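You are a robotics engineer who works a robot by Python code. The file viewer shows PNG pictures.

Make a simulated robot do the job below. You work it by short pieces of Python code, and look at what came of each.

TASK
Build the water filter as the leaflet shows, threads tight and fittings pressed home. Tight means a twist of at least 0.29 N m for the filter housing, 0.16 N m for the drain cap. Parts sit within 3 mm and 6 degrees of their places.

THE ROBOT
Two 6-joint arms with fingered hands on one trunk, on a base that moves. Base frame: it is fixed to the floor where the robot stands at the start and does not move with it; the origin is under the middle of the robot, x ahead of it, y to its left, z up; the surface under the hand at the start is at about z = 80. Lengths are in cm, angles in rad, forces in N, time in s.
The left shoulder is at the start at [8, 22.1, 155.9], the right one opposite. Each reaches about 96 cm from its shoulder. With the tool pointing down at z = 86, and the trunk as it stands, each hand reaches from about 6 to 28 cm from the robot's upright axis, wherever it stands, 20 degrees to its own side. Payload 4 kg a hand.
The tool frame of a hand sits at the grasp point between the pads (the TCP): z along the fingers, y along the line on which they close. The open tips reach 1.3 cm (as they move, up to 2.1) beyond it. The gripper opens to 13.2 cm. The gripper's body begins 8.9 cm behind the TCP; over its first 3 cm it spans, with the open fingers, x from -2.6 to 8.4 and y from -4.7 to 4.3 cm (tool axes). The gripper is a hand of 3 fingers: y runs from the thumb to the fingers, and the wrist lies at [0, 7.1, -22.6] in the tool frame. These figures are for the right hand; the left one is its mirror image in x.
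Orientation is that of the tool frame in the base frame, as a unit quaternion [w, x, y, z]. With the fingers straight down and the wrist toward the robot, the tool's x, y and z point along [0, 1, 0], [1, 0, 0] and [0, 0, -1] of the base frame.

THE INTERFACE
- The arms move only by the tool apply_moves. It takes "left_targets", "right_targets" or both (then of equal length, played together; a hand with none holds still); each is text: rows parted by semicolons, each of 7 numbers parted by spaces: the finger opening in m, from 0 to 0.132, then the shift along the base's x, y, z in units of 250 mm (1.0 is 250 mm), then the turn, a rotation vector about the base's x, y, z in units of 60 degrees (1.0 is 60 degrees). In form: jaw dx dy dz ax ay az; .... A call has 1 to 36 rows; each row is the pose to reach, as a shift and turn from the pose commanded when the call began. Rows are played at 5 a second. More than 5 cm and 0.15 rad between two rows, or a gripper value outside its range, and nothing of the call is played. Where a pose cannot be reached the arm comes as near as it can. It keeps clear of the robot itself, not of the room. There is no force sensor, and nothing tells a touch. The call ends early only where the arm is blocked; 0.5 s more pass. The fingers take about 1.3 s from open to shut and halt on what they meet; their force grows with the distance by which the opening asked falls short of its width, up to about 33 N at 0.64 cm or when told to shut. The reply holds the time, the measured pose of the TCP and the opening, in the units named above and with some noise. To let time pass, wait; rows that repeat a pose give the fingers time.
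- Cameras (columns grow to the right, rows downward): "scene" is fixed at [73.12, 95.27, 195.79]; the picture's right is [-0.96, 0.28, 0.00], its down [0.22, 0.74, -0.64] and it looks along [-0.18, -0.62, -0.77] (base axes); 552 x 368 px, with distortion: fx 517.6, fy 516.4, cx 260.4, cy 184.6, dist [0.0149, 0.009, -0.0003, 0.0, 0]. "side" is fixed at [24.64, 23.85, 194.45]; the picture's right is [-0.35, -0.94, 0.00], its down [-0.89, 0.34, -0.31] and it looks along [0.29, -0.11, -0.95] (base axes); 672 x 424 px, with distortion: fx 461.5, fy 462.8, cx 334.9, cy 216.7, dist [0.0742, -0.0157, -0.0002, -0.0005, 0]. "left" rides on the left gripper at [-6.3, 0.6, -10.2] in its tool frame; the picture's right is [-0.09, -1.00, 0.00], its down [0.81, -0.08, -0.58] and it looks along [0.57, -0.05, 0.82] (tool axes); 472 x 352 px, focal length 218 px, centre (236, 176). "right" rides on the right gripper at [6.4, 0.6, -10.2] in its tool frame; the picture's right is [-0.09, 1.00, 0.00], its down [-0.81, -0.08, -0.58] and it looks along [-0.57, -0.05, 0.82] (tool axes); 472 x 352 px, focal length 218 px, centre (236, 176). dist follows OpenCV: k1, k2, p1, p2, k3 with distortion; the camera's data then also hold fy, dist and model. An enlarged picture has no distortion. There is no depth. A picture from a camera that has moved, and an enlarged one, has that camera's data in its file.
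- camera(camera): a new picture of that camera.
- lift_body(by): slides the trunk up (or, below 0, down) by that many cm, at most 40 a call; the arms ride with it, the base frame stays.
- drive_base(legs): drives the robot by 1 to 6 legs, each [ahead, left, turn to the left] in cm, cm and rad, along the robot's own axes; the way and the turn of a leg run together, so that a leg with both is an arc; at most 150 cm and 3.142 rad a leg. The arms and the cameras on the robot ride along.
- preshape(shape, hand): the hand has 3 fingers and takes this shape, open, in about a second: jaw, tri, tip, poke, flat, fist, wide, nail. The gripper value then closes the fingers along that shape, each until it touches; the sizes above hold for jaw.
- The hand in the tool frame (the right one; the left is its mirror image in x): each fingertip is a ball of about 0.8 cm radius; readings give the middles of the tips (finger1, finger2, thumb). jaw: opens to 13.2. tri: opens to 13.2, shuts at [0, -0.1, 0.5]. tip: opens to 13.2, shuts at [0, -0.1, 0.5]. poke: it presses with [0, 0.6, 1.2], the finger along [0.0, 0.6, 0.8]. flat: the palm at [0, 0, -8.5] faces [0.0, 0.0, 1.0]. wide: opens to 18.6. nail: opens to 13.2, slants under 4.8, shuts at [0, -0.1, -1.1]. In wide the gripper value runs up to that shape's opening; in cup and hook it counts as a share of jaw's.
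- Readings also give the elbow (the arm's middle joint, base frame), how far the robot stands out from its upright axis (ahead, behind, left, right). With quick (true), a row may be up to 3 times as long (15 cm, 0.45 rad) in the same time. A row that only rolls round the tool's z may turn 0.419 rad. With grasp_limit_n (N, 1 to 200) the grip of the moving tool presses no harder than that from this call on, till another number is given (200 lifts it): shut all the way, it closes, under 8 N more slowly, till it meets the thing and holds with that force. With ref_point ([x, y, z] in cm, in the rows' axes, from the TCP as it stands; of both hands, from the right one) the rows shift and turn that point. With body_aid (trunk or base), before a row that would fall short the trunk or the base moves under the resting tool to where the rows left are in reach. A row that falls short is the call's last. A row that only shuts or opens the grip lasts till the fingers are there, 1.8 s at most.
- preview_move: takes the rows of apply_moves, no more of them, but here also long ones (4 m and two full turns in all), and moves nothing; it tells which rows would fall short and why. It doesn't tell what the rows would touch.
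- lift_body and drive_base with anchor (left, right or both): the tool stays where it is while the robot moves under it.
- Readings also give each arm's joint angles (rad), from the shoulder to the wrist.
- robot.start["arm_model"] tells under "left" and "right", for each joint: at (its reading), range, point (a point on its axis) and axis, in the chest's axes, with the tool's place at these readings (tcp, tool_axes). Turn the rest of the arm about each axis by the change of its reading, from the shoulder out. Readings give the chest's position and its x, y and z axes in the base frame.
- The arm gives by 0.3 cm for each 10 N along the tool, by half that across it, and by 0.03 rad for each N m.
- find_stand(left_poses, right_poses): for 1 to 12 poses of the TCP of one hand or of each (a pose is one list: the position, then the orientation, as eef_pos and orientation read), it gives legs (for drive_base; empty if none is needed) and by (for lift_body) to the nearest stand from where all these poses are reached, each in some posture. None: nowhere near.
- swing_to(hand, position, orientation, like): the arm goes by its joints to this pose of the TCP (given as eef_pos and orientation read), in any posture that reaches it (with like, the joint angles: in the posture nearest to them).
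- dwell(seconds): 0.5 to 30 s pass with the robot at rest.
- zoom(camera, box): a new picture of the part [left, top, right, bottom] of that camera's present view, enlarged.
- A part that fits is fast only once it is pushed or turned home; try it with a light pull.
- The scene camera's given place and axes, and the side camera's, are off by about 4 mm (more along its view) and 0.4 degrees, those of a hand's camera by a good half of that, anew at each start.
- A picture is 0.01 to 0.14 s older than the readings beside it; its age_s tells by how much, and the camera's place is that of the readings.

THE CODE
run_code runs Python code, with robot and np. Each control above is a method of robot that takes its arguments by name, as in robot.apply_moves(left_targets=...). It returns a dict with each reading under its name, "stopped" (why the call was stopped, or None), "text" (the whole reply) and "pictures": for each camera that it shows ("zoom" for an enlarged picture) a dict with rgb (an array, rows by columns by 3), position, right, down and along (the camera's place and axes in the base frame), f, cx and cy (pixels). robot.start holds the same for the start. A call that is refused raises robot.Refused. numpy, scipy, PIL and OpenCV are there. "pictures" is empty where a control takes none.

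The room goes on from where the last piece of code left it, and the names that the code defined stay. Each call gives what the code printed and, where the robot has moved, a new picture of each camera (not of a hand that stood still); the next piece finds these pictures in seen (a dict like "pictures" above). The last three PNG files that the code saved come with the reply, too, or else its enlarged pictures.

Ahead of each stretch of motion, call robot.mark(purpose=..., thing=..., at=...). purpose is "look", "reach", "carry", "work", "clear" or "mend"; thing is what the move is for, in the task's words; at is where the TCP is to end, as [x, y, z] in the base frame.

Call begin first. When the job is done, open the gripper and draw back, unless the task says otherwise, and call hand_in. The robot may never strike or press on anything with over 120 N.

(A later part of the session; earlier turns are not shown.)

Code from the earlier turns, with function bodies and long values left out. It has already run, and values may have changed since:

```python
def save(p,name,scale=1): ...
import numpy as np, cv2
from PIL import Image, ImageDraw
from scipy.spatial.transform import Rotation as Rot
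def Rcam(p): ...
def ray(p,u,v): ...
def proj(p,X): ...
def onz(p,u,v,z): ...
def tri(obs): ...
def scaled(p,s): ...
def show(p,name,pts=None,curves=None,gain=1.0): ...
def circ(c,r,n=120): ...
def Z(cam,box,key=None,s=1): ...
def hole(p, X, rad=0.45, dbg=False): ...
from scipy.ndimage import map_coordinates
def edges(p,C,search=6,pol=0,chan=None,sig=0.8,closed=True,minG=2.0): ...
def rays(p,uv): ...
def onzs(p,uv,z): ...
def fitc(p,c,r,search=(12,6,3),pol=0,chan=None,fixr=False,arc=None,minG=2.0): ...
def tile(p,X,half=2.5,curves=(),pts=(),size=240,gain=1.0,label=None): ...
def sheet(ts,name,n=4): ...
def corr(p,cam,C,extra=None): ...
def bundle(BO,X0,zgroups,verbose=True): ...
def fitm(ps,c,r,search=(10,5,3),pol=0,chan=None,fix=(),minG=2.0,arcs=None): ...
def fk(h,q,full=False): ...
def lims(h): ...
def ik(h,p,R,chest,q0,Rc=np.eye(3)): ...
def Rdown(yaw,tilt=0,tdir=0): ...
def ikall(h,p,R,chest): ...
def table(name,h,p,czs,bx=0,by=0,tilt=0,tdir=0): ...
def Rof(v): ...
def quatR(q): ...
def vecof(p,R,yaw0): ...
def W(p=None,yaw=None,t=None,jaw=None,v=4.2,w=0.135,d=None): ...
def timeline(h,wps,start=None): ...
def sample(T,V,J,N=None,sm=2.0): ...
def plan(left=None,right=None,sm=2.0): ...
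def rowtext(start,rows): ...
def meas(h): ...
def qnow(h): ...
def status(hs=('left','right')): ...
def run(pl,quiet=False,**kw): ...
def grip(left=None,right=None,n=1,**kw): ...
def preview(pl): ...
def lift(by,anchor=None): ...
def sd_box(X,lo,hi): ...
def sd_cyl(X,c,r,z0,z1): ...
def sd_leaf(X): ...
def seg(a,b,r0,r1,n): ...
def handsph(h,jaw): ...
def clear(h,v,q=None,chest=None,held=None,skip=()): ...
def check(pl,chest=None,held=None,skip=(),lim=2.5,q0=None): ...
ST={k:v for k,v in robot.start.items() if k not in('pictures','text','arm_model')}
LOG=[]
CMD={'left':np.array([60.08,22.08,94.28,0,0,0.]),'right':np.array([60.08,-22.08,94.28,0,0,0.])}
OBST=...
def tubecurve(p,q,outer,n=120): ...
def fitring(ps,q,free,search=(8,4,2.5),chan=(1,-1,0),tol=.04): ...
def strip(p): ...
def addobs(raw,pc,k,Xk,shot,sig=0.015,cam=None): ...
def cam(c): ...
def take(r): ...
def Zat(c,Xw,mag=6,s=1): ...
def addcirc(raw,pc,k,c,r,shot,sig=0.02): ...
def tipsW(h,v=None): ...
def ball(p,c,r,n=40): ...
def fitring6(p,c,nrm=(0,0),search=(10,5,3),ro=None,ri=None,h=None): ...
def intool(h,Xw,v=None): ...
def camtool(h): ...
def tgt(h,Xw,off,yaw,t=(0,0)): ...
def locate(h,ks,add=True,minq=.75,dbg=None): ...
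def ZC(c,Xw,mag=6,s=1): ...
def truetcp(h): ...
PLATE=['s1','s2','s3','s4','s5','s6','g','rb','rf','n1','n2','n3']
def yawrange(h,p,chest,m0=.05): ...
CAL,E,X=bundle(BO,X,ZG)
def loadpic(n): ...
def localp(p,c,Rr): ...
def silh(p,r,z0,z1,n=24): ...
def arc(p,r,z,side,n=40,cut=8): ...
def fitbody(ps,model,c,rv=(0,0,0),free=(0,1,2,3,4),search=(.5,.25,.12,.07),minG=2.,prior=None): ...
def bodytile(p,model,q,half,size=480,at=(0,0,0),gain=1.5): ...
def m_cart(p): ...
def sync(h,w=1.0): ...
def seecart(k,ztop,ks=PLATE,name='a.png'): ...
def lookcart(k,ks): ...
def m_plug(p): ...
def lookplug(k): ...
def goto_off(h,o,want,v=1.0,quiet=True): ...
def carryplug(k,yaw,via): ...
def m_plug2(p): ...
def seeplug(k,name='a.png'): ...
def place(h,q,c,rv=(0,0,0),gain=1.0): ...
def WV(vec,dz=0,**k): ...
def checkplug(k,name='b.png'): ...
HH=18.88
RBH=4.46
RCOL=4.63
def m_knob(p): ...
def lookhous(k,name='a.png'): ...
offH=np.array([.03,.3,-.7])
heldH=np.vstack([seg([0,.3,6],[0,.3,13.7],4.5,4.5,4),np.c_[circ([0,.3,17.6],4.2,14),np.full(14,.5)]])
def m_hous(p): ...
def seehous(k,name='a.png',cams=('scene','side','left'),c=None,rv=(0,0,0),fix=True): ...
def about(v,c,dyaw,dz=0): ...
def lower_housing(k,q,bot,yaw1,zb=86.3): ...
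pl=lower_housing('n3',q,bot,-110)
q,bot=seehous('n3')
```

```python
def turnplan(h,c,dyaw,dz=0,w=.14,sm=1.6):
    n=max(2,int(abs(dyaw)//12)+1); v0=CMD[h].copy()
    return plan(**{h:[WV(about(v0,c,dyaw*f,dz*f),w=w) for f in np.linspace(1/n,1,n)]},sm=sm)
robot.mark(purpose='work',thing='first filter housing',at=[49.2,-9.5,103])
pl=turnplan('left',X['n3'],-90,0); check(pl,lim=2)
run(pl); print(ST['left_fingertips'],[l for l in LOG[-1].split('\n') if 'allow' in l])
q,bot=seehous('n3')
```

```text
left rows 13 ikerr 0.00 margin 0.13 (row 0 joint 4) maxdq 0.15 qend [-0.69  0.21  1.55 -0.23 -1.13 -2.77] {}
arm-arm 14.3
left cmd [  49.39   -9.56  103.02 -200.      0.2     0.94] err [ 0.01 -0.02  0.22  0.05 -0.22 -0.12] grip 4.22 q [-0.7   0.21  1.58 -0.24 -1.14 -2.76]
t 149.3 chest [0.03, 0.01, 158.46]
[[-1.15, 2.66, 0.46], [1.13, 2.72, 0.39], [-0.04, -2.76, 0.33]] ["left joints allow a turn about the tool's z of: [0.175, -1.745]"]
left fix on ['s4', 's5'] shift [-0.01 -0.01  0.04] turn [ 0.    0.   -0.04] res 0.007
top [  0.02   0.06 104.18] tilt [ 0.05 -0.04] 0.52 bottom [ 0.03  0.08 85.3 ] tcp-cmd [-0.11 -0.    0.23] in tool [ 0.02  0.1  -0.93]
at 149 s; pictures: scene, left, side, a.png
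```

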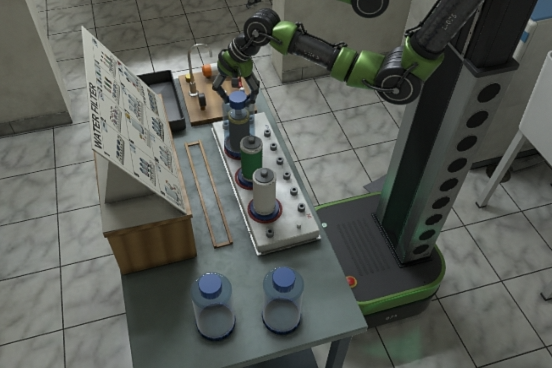

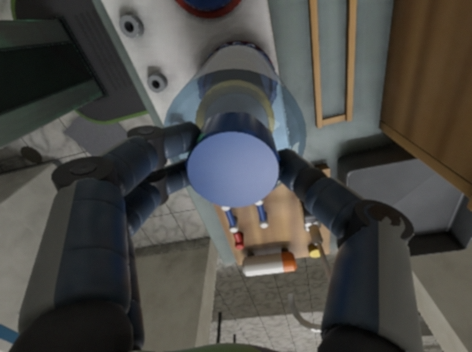

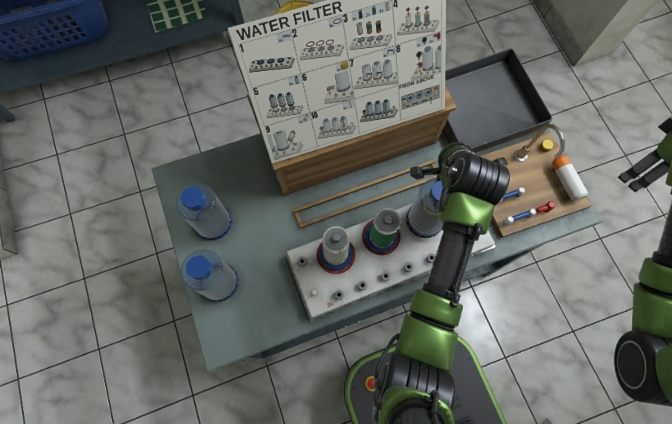

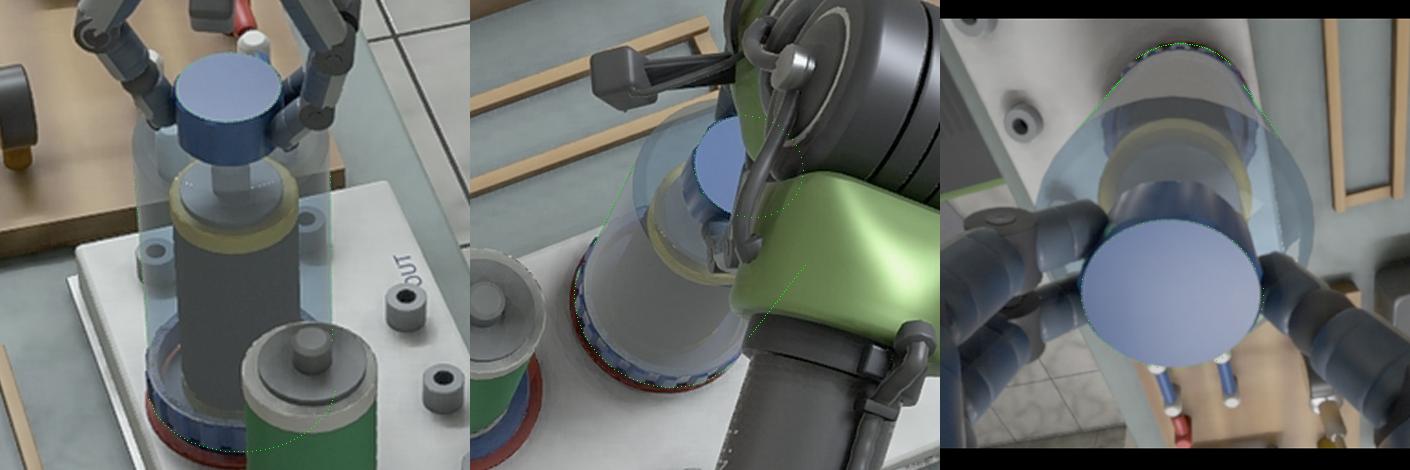

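```python
c=np.r_[X['n3'][:2],85.3]; c1=np.r_[X['n1'][:2],85]
ts=[tile(ZC('scene',c),c,6,[circ(c,4.63),circ(c-[0,0,.95],4.69)],size=650,gain=1.8),tile(ZC('side',c),c,6,[circ(c,4.63),circ(c,4.1)],size=650,gain=1.8),
    tile(ZC('scene',c1),c1+[0,2,0],5,size=650,gain=2.2),tile(ZC('scene',X['h3']-[0,0,18]),X['h3']-[0,0,18],6,[circ(X['h3']-[0,0,HH],4.1),circ(X['h3']-[0,0,HH-1.4],4.1)],size=650,gain=2)]
sheet(ts,'a.png',2)
```

```text
at 149 s; pictures: a.png
```

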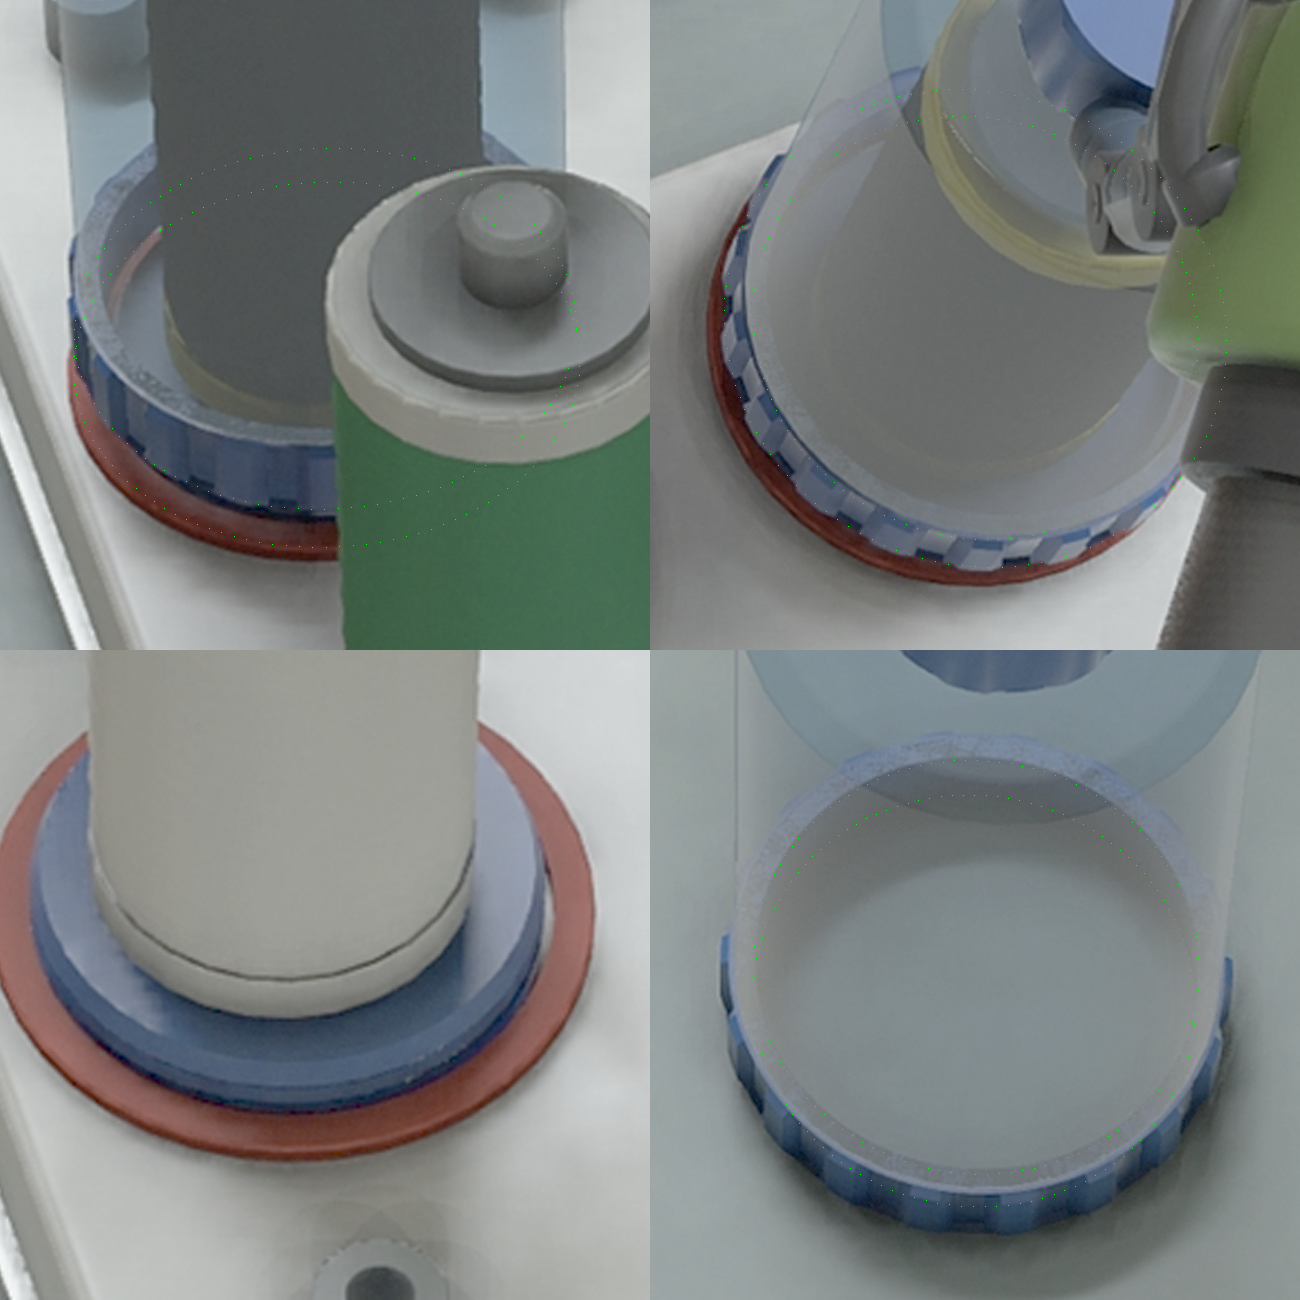

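```python
def regrip(k,ztop,yaw,depth=-.6,opening=6.5,off=(.02,.17)):
    h='left'; e=BIAS
    y0=CMD[h][3]; P=lambda y:tgt(h,[*X[k][:2],ztop],[*off,depth],y)-e
    run(plan(left=[W(P(y0),t=(0,0),jaw=opening,v=.3,w=.02)],sm=1),quiet=True)
    n=8; run(plan(left=[W(P(y),y,w=.145) for y in np.linspace(y0,yaw,n+1)[1:]],sm=1.4),quiet=True)
    grip(left=3.0,quiet=True)
def stroke(k,dyaw,push=.4):
    h='left'; n=8; v0=CMD[h].copy(); fs=np.linspace(1/n,1,n)
    run(plan(left=[WV(about(v0,X[k],dyaw*f,-push*min(1,.55+f*.45)),w=.14) for f in fs],sm=1.6))
BIAS=np.array([0.02,-.05,-.12])
regrip('n3',104.18,-107)
q,bot=seehous('n3',name='b.png')
stroke('n3',-95)
q,bot=seehous('n3')
```

```text
left fix on ['rb', 'rf'] shift [-0.    0.01 -0.  ] turn [-0.01 -0.01  0.03] res 0.004
top [ -0.02  -0.03 104.05] tilt [ 0.09 -0.07] 0.56 bottom [ 0.   -0.   85.17] tcp-cmd [ 0.09 -0.03 -0.24] in tool [-0.05  0.25 -0.59]
left cmd [  49.4    -9.64  103.3  -202.      0.      0.  ] err [ 0.14 -0.07  0.02  0.24  0.09  0.06] grip 4.31 q [-0.7   0.2   1.59 -0.22 -1.12 -2.8 ]
t 158.3 chest [0.23, -0.13, 158.41]
left fix on ['s4', 's5'] shift [-0.  0. -0.] turn [ 0.01  0.   -0.01] res 0.002
top [  0.  -0. 104.] tilt [-0.64 -0.07] 0.5 bottom [ 0.03 -0.21 85.12] tcp-cmd [-0.06 -0.12  0.06] in tool [-0.07  0.2  -0.64]
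at 158 s; pictures: scene, side, b.png, a.png
```

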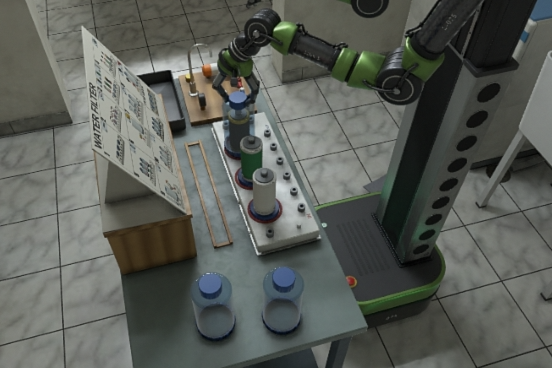

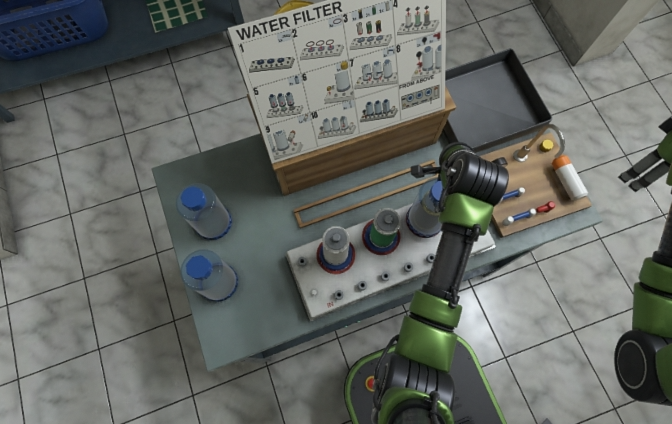

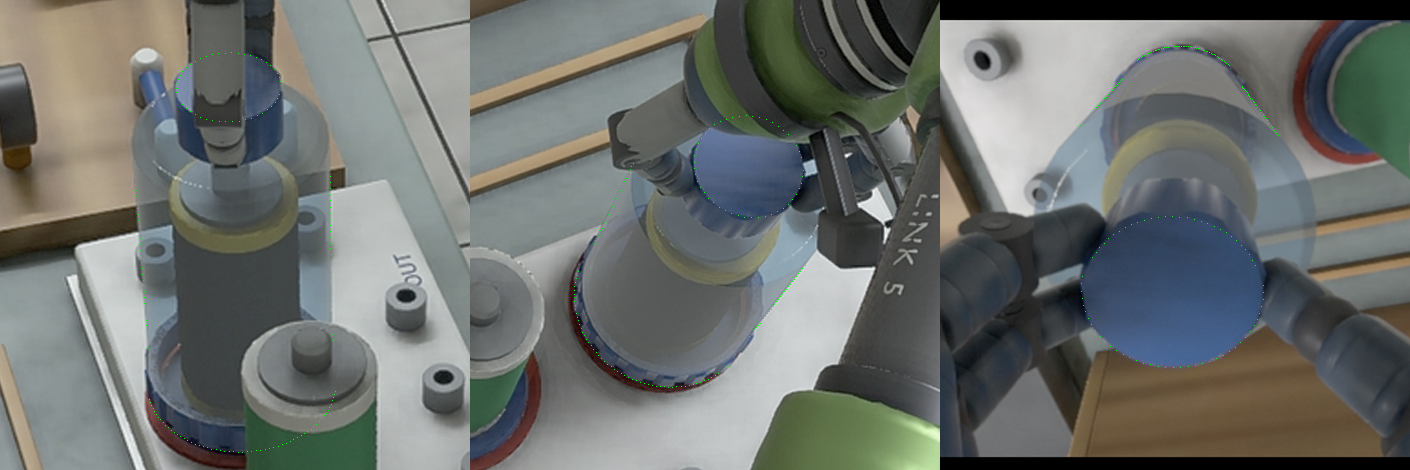

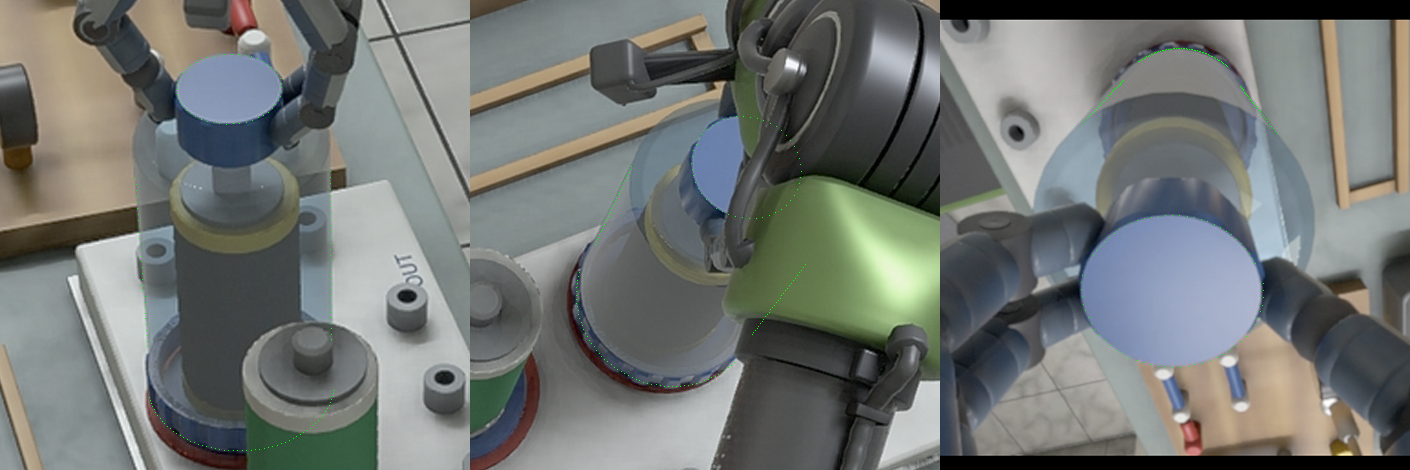

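```python
def height(k,z0,dbg=None):
    c=np.r_[X[k][:2],z0]; p=ZC('scene',c-[0,0,1],6)
    m=lambda p:[circ([0,0,0],2.34,90)]
    q,s=fitbody([p],m,c,free=(2,),search=(.3,.15,.08),minG=2)
    if dbg: sheet([bodytile(p,m,q,4)],dbg)
    return round(q[2],3),s
def ribs(p,c,r,z,a0,a1,n=240):
    t=np.radians(np.linspace(a0,a1,n)); g=np.asarray(p['rgb']).astype(float).mean(2); out=[]
    for zz in z:
        uv=proj(p,np.c_[c[0]+r*np.cos(t),c[1]+r*np.sin(t),np.full(n,zz)]); out.append(map_coordinates(g,[uv[:,1],uv[:,0]],order=1))
    return np.array(out)
def unwrap(k,ztop):
    """the knob's side as the hand camera sees it, unrolled (in the hand's own angles), and the collar from the side camera (floor angles)"""
    c=np.r_[X[k][:2],ztop]; p=ZC('left',c,2.6); a=CMD['left'][3]-90
    A=ribs(p,c,2.4,ztop-np.linspace(.1,2.3,40),a-60,a+60,480)
    p=ZC('side',c-[0,0,18],6); a=np.degrees(np.arctan2(p['position'][1]-c[1],p['position'][0]-c[0]))
    B=ribs(p,c,4.63,ztop-HH+np.linspace(1.5,0,40),a-60,a+60,480)
    f=lambda A:np.repeat((255*(A-A.min())/(np.ptp(A)+1e-6))[...,None],3,2).astype('uint8')
    return np.hstack([f(A),f(B)])
print(height('n3',104.0,'a.png'))
U=[unwrap('n3',104.0)]; Image.fromarray(np.vstack(U)).resize((1200,100)).save('b.png')
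```

```text
(np.float64(104.015), 0.89)
at 158 s; pictures: a.png, b.png
```

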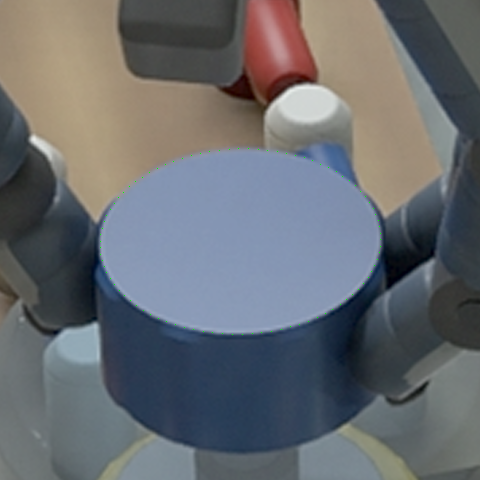

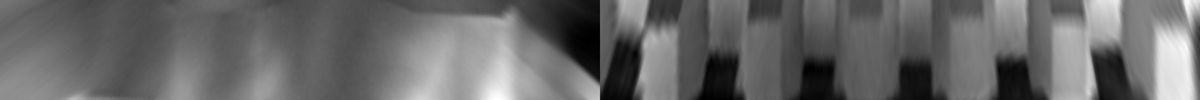

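```python
def phase(k,ztop):
    c=np.r_[X[k][:2],ztop]; p=ZC('side',c-[0,0,18],6); a=np.degrees(np.arctan2(p['position'][1]-c[1],p['position'][0]-c[0]))
    B=ribs(p,c,4.6,ztop-HH+np.linspace(.3,.1,5),a-40,a+40,320).mean(0); t=np.radians(np.linspace(a-40,a+40,320))
    z=np.sum((B-B.mean())*np.exp(1j*18*t)); return round(float(np.degrees(np.angle(z))/18%20),1),round(float(abs(z)/320),1)
def cycle(k,ztop,y0,y1,push=.35,F=20,depth=-.65,opening=6.5,off=(-.02,.2),wturn=.14):
    h='left'; P=lambda y,dz=0:tgt(h,[*X[k][:2],ztop+dz],[*off,depth],y)-BIAS; ya=CMD[h][3]
    A=np.r_[P(ya),ya,0,0,opening]
    back=sample(*timeline(h,[W(P(y),y,w=.148) for y in np.linspace(ya,y0,9)[1:]],A),sm=1.4)
    B=np.r_[back[-1,:6],3.0]
    fs=np.linspace(.125,1,8); fw=sample(*timeline(h,[W(P(y0+(y1-y0)*f,-push*(.55+.45*f)),y0+(y1-y0)*f,w=wturn) for f in fs],B),sm=1.6)
    A0=np.r_[CMD[h],opening]; A0[2]=A[2]
    run({h:np.vstack([A0,A,back,back[-1],B,fw])},quiet=True,grasp_limit_n=F)
    z,s=height(k,ztop-.08); e=meas(h)-CMD[h]
    print('turned',y1-y0,'top',z,s,'phase',phase(k,z),'err',e,'grip',ST['left_grip_width'],'t',ST['clock']); return z
print(phase('n3',104.02)); zt=104.02
for i in range(2):
    zt=cycle('n3',zt,-107,-202)
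    if meas('left')[3]-CMD['left'][3]>.55: break
```

```text
(0.1, 11.2)
turned -95 top 103.902 0.88 phase (5.3, 10.6) err [ 0.07 -0.08  0.02  0.08  0.19  0.13] grip 4.28 t 166.1
turned -95 top 103.805 0.86 phase (11.2, 9.8) err [ 0.09  0.02 -0.09  0.24  0.19  0.13] grip 4.2 t 173.8
at 174 s; pictures: scene, left, side, 644_zoom.png, 646_zoom.png, 647_zoom.png
```

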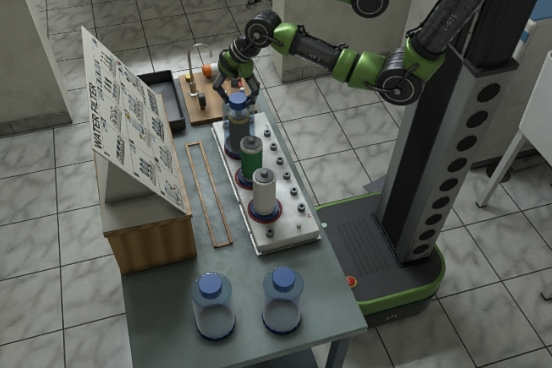

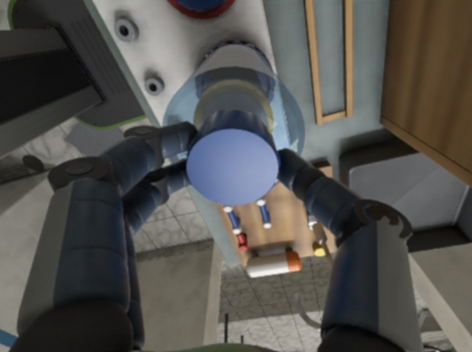

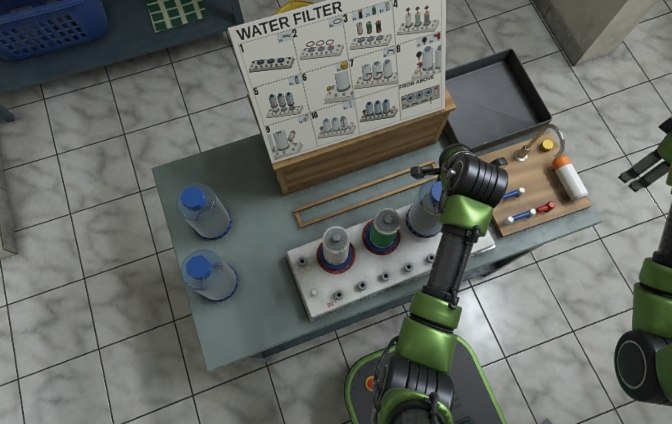

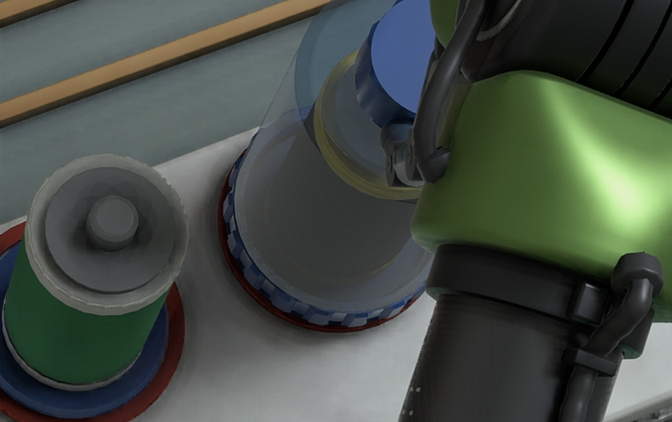

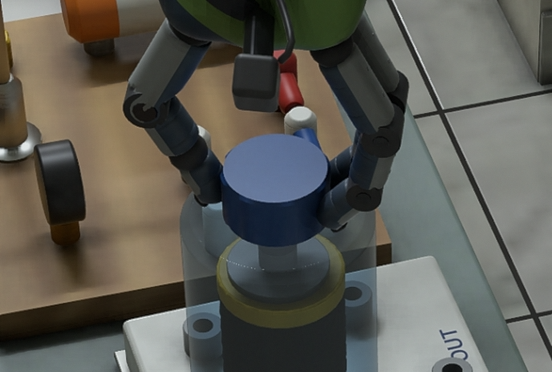

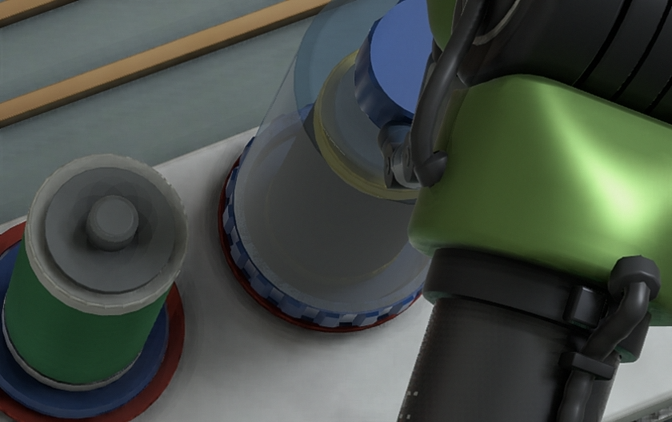

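```python
def screw(k,zt,y0,y1,n,F=20):
    for i in range(n):
        z=cycle(k,zt,y0,y1,F=F); drop=zt-z; zt=z
        if meas('left')[3]-CMD['left'][3]>.55 or drop<abs(y1-y0)/900*.6: print('resists'); break
    return zt
zt=screw('n3',zt,-104,-204,3)
```

```text
turned -100 top 103.698 0.91 phase (11.8, 9.7) err [ 0.01 -0.11  0.02  0.17  0.25  0.03] grip 4.21 t 181.6
turned -100 top 103.588 0.93 phase (11.5, 9.5) err [ 0.15 -0.07 -0.08 -0.08  0.25  0.03] grip 4.2 t 189.6
turned -100 top 103.467 0.93 phase (12.0, 9.3) err [-0.03 -0.01 -0.06  0.17  0.16 -0.03] grip 4.16 t 197.6
at 198 s; pictures: scene, left, side, 654_zoom.png, 656_zoom.png, 657_zoom.png
```

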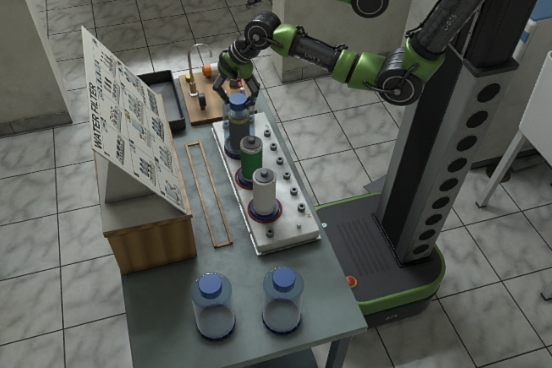

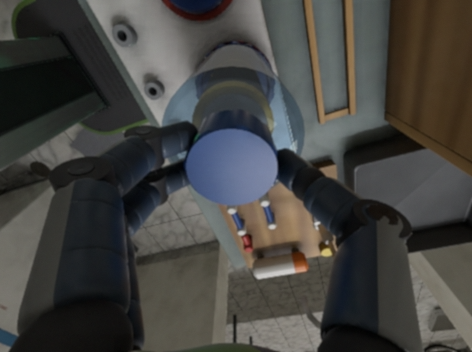

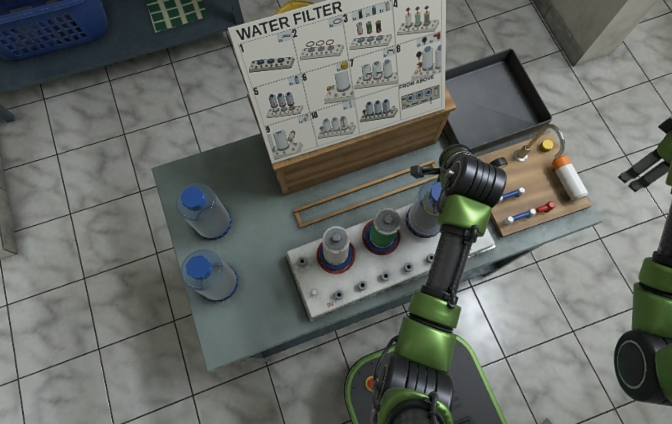

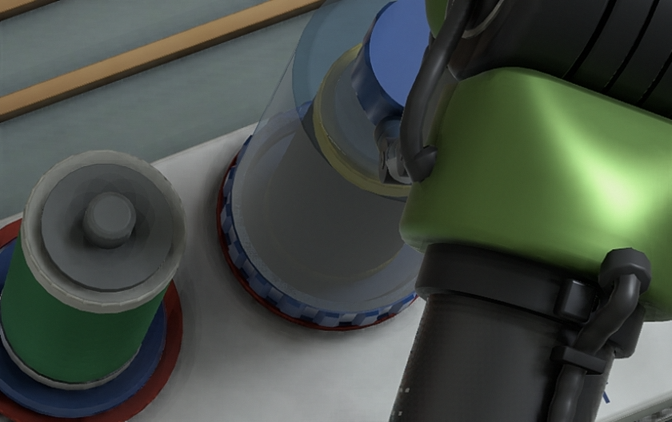

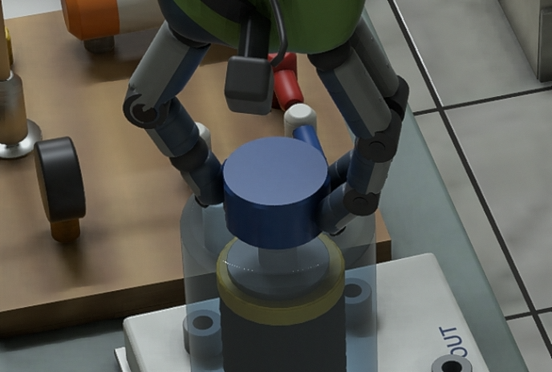

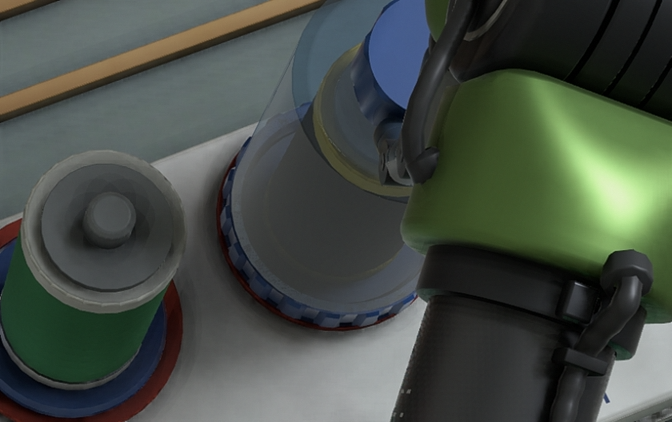

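```python
def screw(k,zt,y0,y1,n,F=20):
    ph=phase(k,zt)[0]
    for i in range(n):
        z=cycle(k,zt,y0,y1,F=F); drop=zt-z; zt=z; p2=phase(k,z)[0]; slip=(p2-ph-(y1-y0)+10)%20-10; ph=p2
        if meas('left')[3]-CMD['left'][3]>.5 or drop<abs(y1-y0)/900*.6 or abs(slip)>2.5: print('resists; slip mod 20:',round(slip,1),'drop',round(drop,3)); break
    return zt
zt=screw('n3',zt,-104,-204,3); print(ST['left_fingertips'])
```

```text
turned -100 top 103.365 0.93 phase (13.2, 8.3) err [ 0.13 -0.07  0.03  0.08  0.03  0.16] grip 4.16 t 205.5
turned -100 top 103.256 0.94 phase (13.3, 8.4) err [ 0.04  0.16 -0.05  0.17  0.13  0.22] grip 4.25 t 213.5
turned -100 top 103.203 0.96 phase (3.5, 8.9) err [-0.24 -1.   -0.13  1.16 -0.29  0.22] grip 3.94 t 221.5
resists; slip mod 20: -9.8 drop 0.053
[[-1.22, 3.1, 0.47], [1.2, 2.15, 0.46], [0.04, -2.51, 0.26]]
at 221 s; pictures: scene, left, side, 669_zoom.png, 670_zoom.png, 671_zoom.png
```

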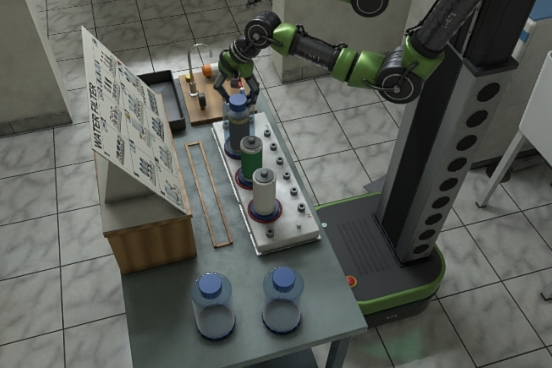

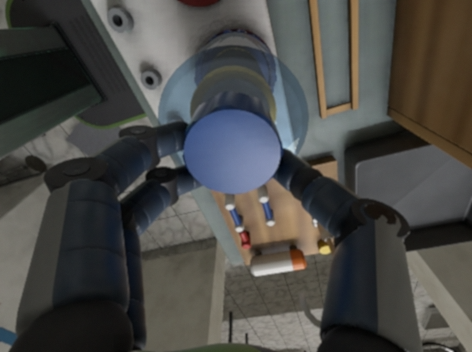

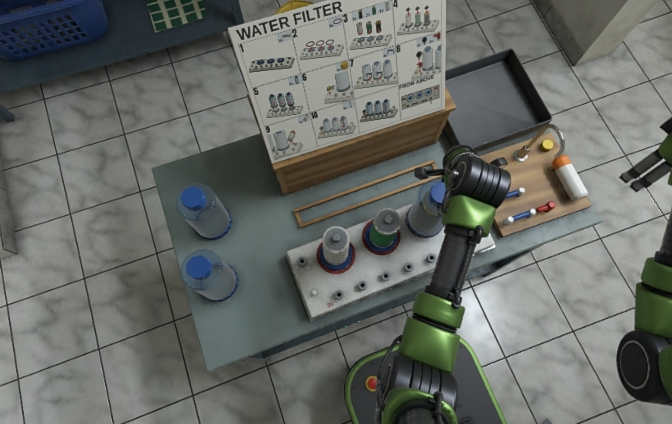

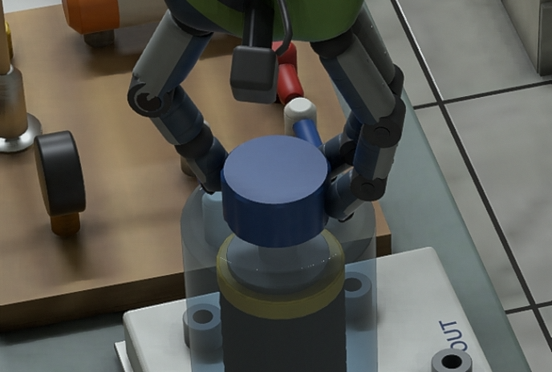

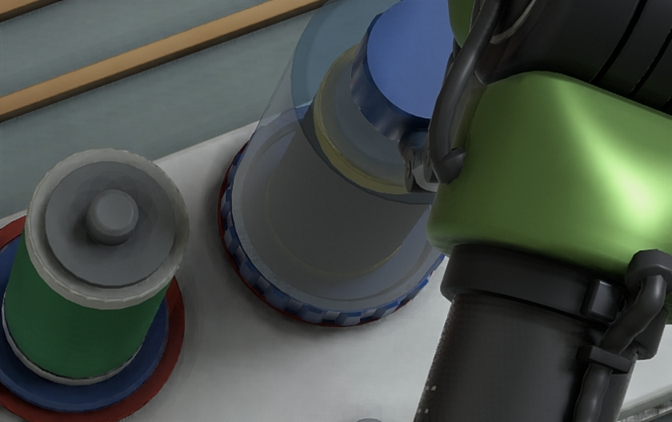

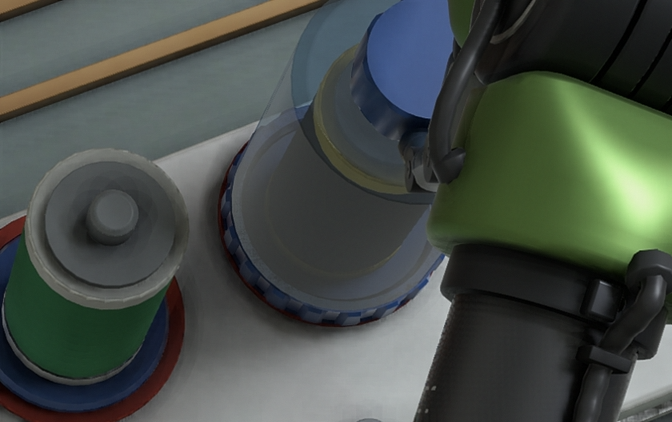

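```python
print(LOG[-1]); status()
def plateshift(ks=('s1','s2','g','s3')):
    for k in ks:
        for c in('side','scene'):
            try:
                cc,r,qq,_=fitc(ZC(c,X[k]),X[k],.52,search=(5,3,2),pol=1)
                if qq>.8: print(k,c,cc[:2]-X[k][:2],end='; ')
            except Exception: pass
    print()
plateshift()
locate('left',['s4','s5','s6'],add=False); print(truetcp('left')-CMD['left'][:3])
```

```text
clock: 221.5
left_eef_pos: [49.1, -10.66, 102.25]
left_orientation: [-0.003, -0.553, 0.833, -0.001]
left_grip_width: 3.94
left_shape: jaw
left_fingertips: [[-1.22, 3.1, 0.47], [1.2, 2.15, 0.46], [0.04, -2.51, 0.26]]
left_joint angles: [-0.702, 0.195, 0.0, 1.56, -0.209, -1.087, -2.801]
left_elbow: [16.44, 15.2, 122.68]
right_eef_pos: [37.79, -43.21, 112.6]
right_orientation: [0.0, -0.175, 0.985, 0.002]
right_grip_width: 5.07
right_shape: jaw
right_fingertips: [[1.24, 3.2, 0.44], [-1.23, 3.3, 0.53], [0.06, -3.5, 0.4]]
right_joint angles: [0.471, -0.112, 0.0, 2.231, -0.454, -1.567, -2.524]
right_elbow: [7.76, -21.46, 120.46]
left joints allow a turn about the tool's z of: [0.0, -1.92]
trunk travel left (down, up): [-83.7, 0.3]
robot x, y, heading: [-0.05, -0.19, -0.003]
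stands out: [55.8, 29.0, 31.5, 50.2]
chest position: [0.07, -0.77, 158.42]
chest axes: [[1.0, -0.0005, -0.0004], [0.0005, 1.0, 0.0042], [0.0004, -0.0042, 1.0]]
left cmd [  49.34   -9.66  102.38 -204.      0.      0.  ] err [-0.24 -1.   -0.13  1.16 -0.29  0.22] grip 3.94 q [-0.7   0.2   1.56 -0.21 -1.09 -2.8 ]
right cmd [ 38.  -43.  112.6 110.    0.    0. ] err [-0.21 -0.21  0.    0.15  0.23  0.04] grip 5.07 q [ 0.47 -0.11  2.23 -0.45 -1.57 -2.52]
t 221.5 chest [0.07, -0.77, 158.42]
s1 side [-0.  0.]; s1 scene [-0.01  0.  ]; s2 side [-0.    0.01]; s2 scene [-0.01 -0.  ]; g side [0.02 0.01]; g scene [0.02 0.  ]; s3 side [-0.  0.]; s3 scene [-0.01  0.  ]; 
left fix on ['s4', 's5'] shift [-0.01  0.01 -0.02] turn [ 0.01  0.01 -0.02] res 0.004
[-0.32 -0.83 -0.09]
at 221 s; pictures: 682_zoom.png, 683_zoom.png, 684_zoom.png
```

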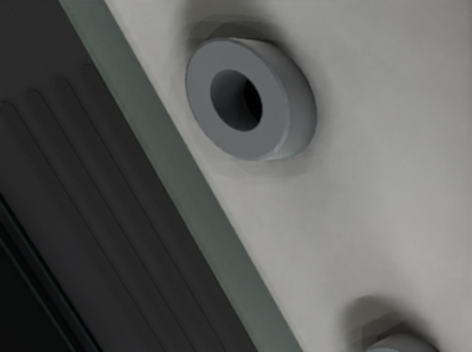

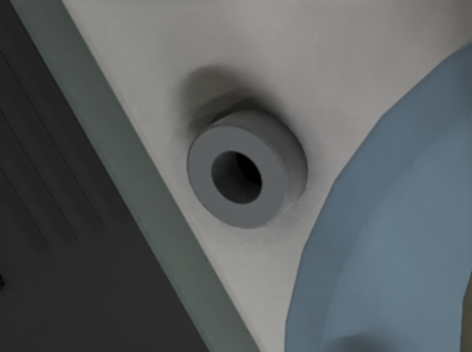

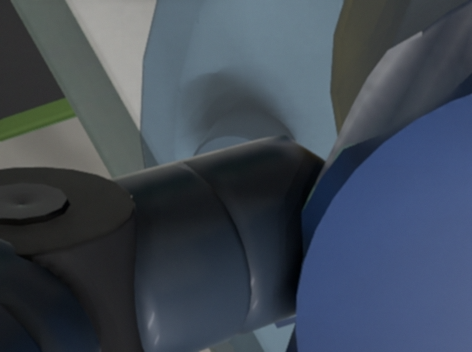

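```python
def snug(k,ztop,yaw,dy=-9,F=33):
    h='left'; P=lambda y,dz=0:tgt(h,[*X[k][:2],ztop+dz],[-.02,.2,-.65],y)-BIAS; ya=CMD[h][3]
    A=np.r_[P(ya),ya,0,0,6.5]; A0=np.r_[CMD[h],6.5]; A0[2]=A[2]
    back=sample(*timeline(h,[W(P(y),y,w=.148) for y in np.linspace(ya,yaw,4)[1:]],A),sm=1.4)
    run({h:np.vstack([A0,A,back,back[-1],np.r_[back[-1,:6],3.0]])},quiet=True,grasp_limit_n=F)
    print('gripped: err',meas(h)-CMD[h],'phase',phase(k,ztop),ST['chest axes'][1],'q',qnow(h).round(3).tolist())
    run(plan(left=[W(P(yaw+dy),yaw+dy,w=.06)],sm=1),quiet=True)
    print('twisted: err',meas(h)-CMD[h],'phase',phase(k,ztop),ST['chest axes'][1],ST['left_fingertips'],height(k,ztop))
snug('n3',103.2,-185)
```

```text
gripped: err [ 0.09 -0.22 -0.33 -0.11  0.01  0.32] phase (3.7, 8.8) [0.0001, 1.0, 0.0013] q [-0.735, 0.22, 1.532, -0.426, -1.199, -2.452]
twisted: err [ 0.1  -0.19 -0.32  2.23 -0.09  0.66] phase (2.1, 9.0) [0.0, 1.0, 0.0015] [[-1.13, 2.94, 0.48], [1.17, 2.94, 0.56], [0.0, -2.7, 0.26]] (np.float64(103.203), 0.96)
at 226 s; pictures: scene, left, side, 686_zoom.png, 688_zoom.png, 689_zoom.png
```

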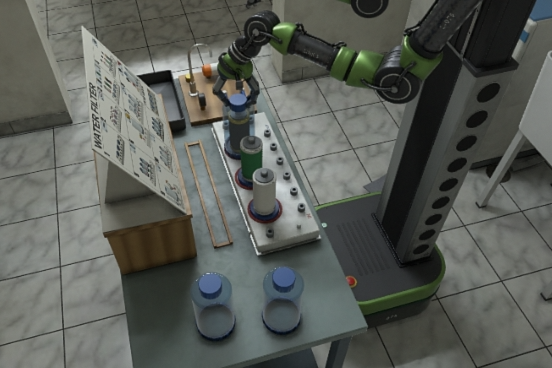

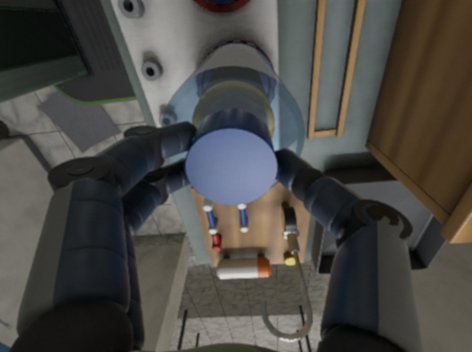

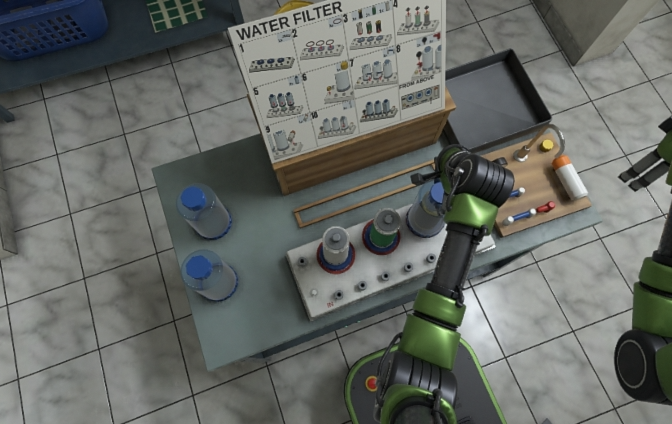

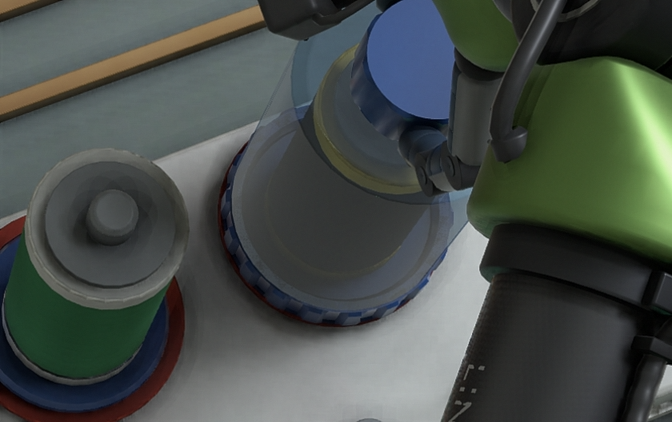

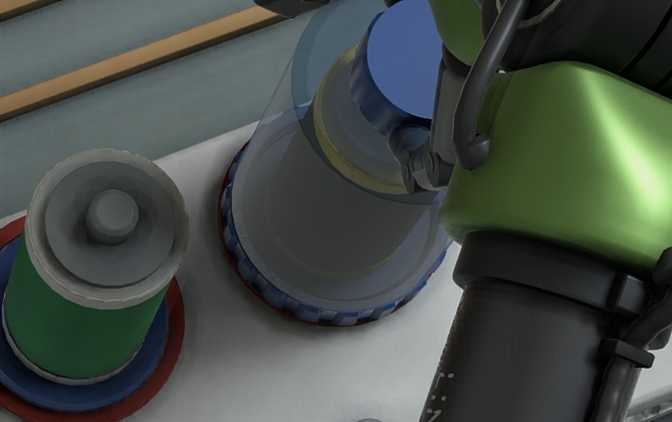

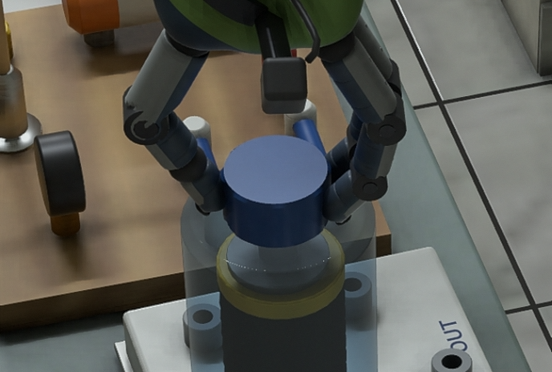

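```python
OBST['H3']=('cyl',X['n3'],4.5,84,100.8); OBST['H3c']=('cyl',X['n3'],4.75,84,86); OBST['H3k']=('cyl',X['n3'],2.45,100,103.25)
robot.mark(purpose='clear',thing='first filter housing',at=[49.3,-9.6,107.5])
grip(left=7.2,quiet=True)
a=tgt('left',X['h2']+[0,0,3.0],[0.0,0.25,0],-142)
pl=plan(left=[W(d=[0,0,5],v=1.8),W([55,12,108],-165,v=4),W([*a[:2]+[-2,-4],106.5],-144,v=3.8),W([*a[:2],104],-142,v=2),W(a,v=1.3)])
qe=check(pl,lim=3); print(ik('left',a-[0,0,3.6],Rof(np.r_[a,-142,0,0]),np.array(ST['chest position']),qe))
robot.mark(purpose='reach',thing='second filter housing',at=[68.8,40.7,98.3])
run(pl)
q,o=lookhous('h2'); print(phase('n3',103.2),height('n3',103.2))
```

```text
left rows 22 ikerr 0.00 margin 0.32 (row 13 joint 5) maxdq 0.10 qend [ 0.26  0.56  1.   -0.33 -0.93 -2.62] {'h2k': (2.3, 21, 0), 'H3': (0.9, 0, 0), 'H3k': (1.1, 0, 0)}
arm-arm 18.1
(array([ 0.26,  0.58,  0.84, -0.36, -0.81, -2.57]), np.float64(3.6553552222959675e-06), array([1.61, 1.58, 0.81, 2.5 , 1.2 , 0.43]))
left cmd [  68.79   40.72  101.86 -142.      0.      0.  ] err [ 0.13 -0.05 -0.17 -0.05 -0.16  0.2 ] grip 7.14 q [ 0.25  0.55  1.02 -0.32 -0.94 -2.63]
t 232.6 chest [0.43, 0.0, 158.32]
housing [0.02 0.04 0.  ] 0.73 in tool [-0.28  0.28  2.8 ] tcp-cmd [ 0.21 -0.16 -0.2 ]
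(2.5, 9.1) (np.float64(103.2), 0.97)
at 233 s; pictures: scene, left, side, a.png
```

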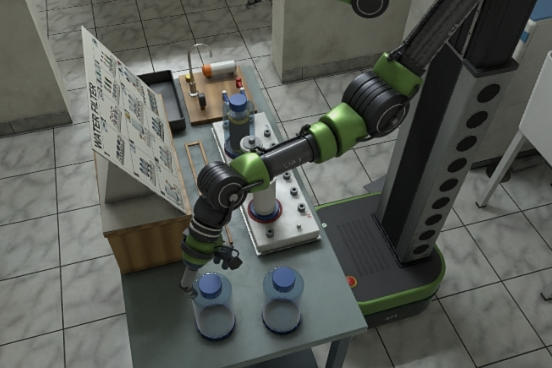

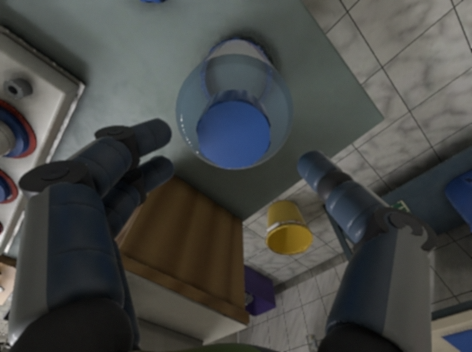

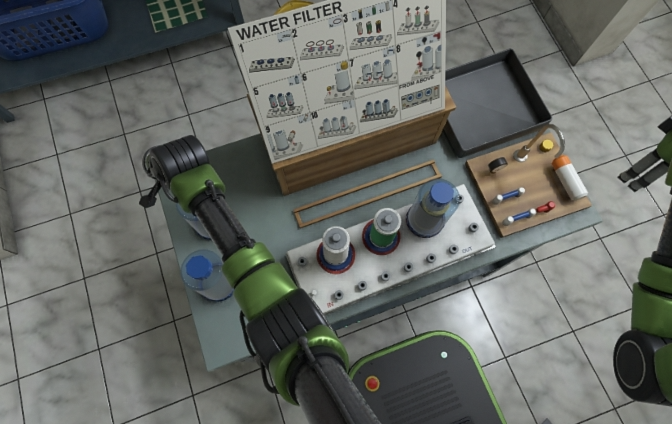

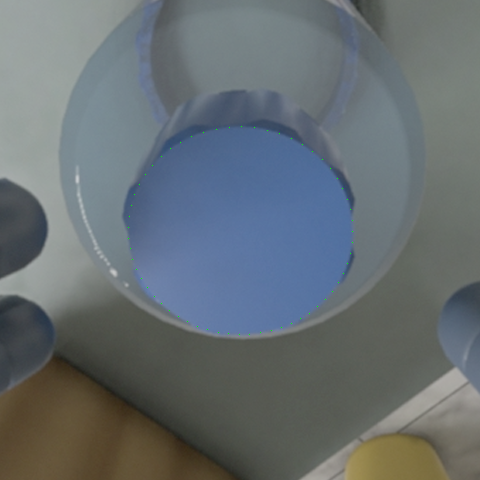

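```python
goto_off('left',o,[-.05,.25,-.6],1.1)
q,o=lookhous('h2')
assert np.abs(o[:2]-[0,.25]).max()<.4
grip(left=3.0,grasp_limit_n=33); assert 4.0<ST['left_grip_width']<4.6
offH=np.array([.03,.22,-.8]); del OBST['h2'],OBST['h2k']
a=tgt('left',[*X['n2'][:2],101.3+HH],offH,-160)
pl=plan(left=[W(d=[0,0,3.5],v=1.8),W([66,37,115],-143,v=3.6),W([61,28,121.6],-146,v=3.6),W([54,13,121.6],-154,v=3.8),W([*a[:2]+[.8,2],121],-159,v=3.2),W(a,-160,v=1.3)])
check(pl,held=heldH,lim=3.5)
robot.mark(purpose='carry',thing='second filter housing',at=[49.1,2.5,103.3])
run(pl)
q,bot=seehous('n2')
```

```text
housing [0.04 0.2  0.  ] 0.97 in tool [-0.1   0.2  -0.46] tcp-cmd [ 0.23 -0.07 -0.06]
left cmd [  68.62   40.89   98.46 -142.      0.      0.  ] err [ 0.1  -0.18 -0.37 -0.21 -0.16  0.46] grip 4.32 q [ 0.26  0.56  0.89 -0.35 -0.84 -2.58]
t 235.5 chest [0.45, 0.01, 158.31]
left rows 21 ikerr 0.00 margin 0.22 (row 17 joint 4) maxdq 0.14 qend [-0.57  0.23  2.04 -0.55 -1.77 -2.47] {'table': (0.6, 0, 40), 't2': (3.4, 20, 40), 't2p': (2.9, 20, 40), 't2k': (1.4, 20, 40), 'H3': (3.0, 20, 42)}
arm-arm 24.6
left cmd [  49.15    2.45  119.38 -160.      0.      0.  ] err [ 0.09 -0.02 -0.15  0.04 -0.16 -0.03] grip 4.32 q [-0.57  0.23  2.04 -0.55 -1.77 -2.47]
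t 240.9 chest [0.26, -0.19, 158.45]
left fix on ['s3', 's4', 's5', 's6'] shift [-0.12  0.01 -0.08] turn [ 0.08 -0.09  0.01] res 0.007
top [  0.07  -0.14 119.89] tilt [ 0.34 -1.37] 0.63 bottom [  0.52  -0.03 101.02] tcp-cmd [ 0.11 -0.19 -0.11] in tool [-0.03  0.24 -0.62]
at 241 s; pictures: scene, left, side, a.png
```

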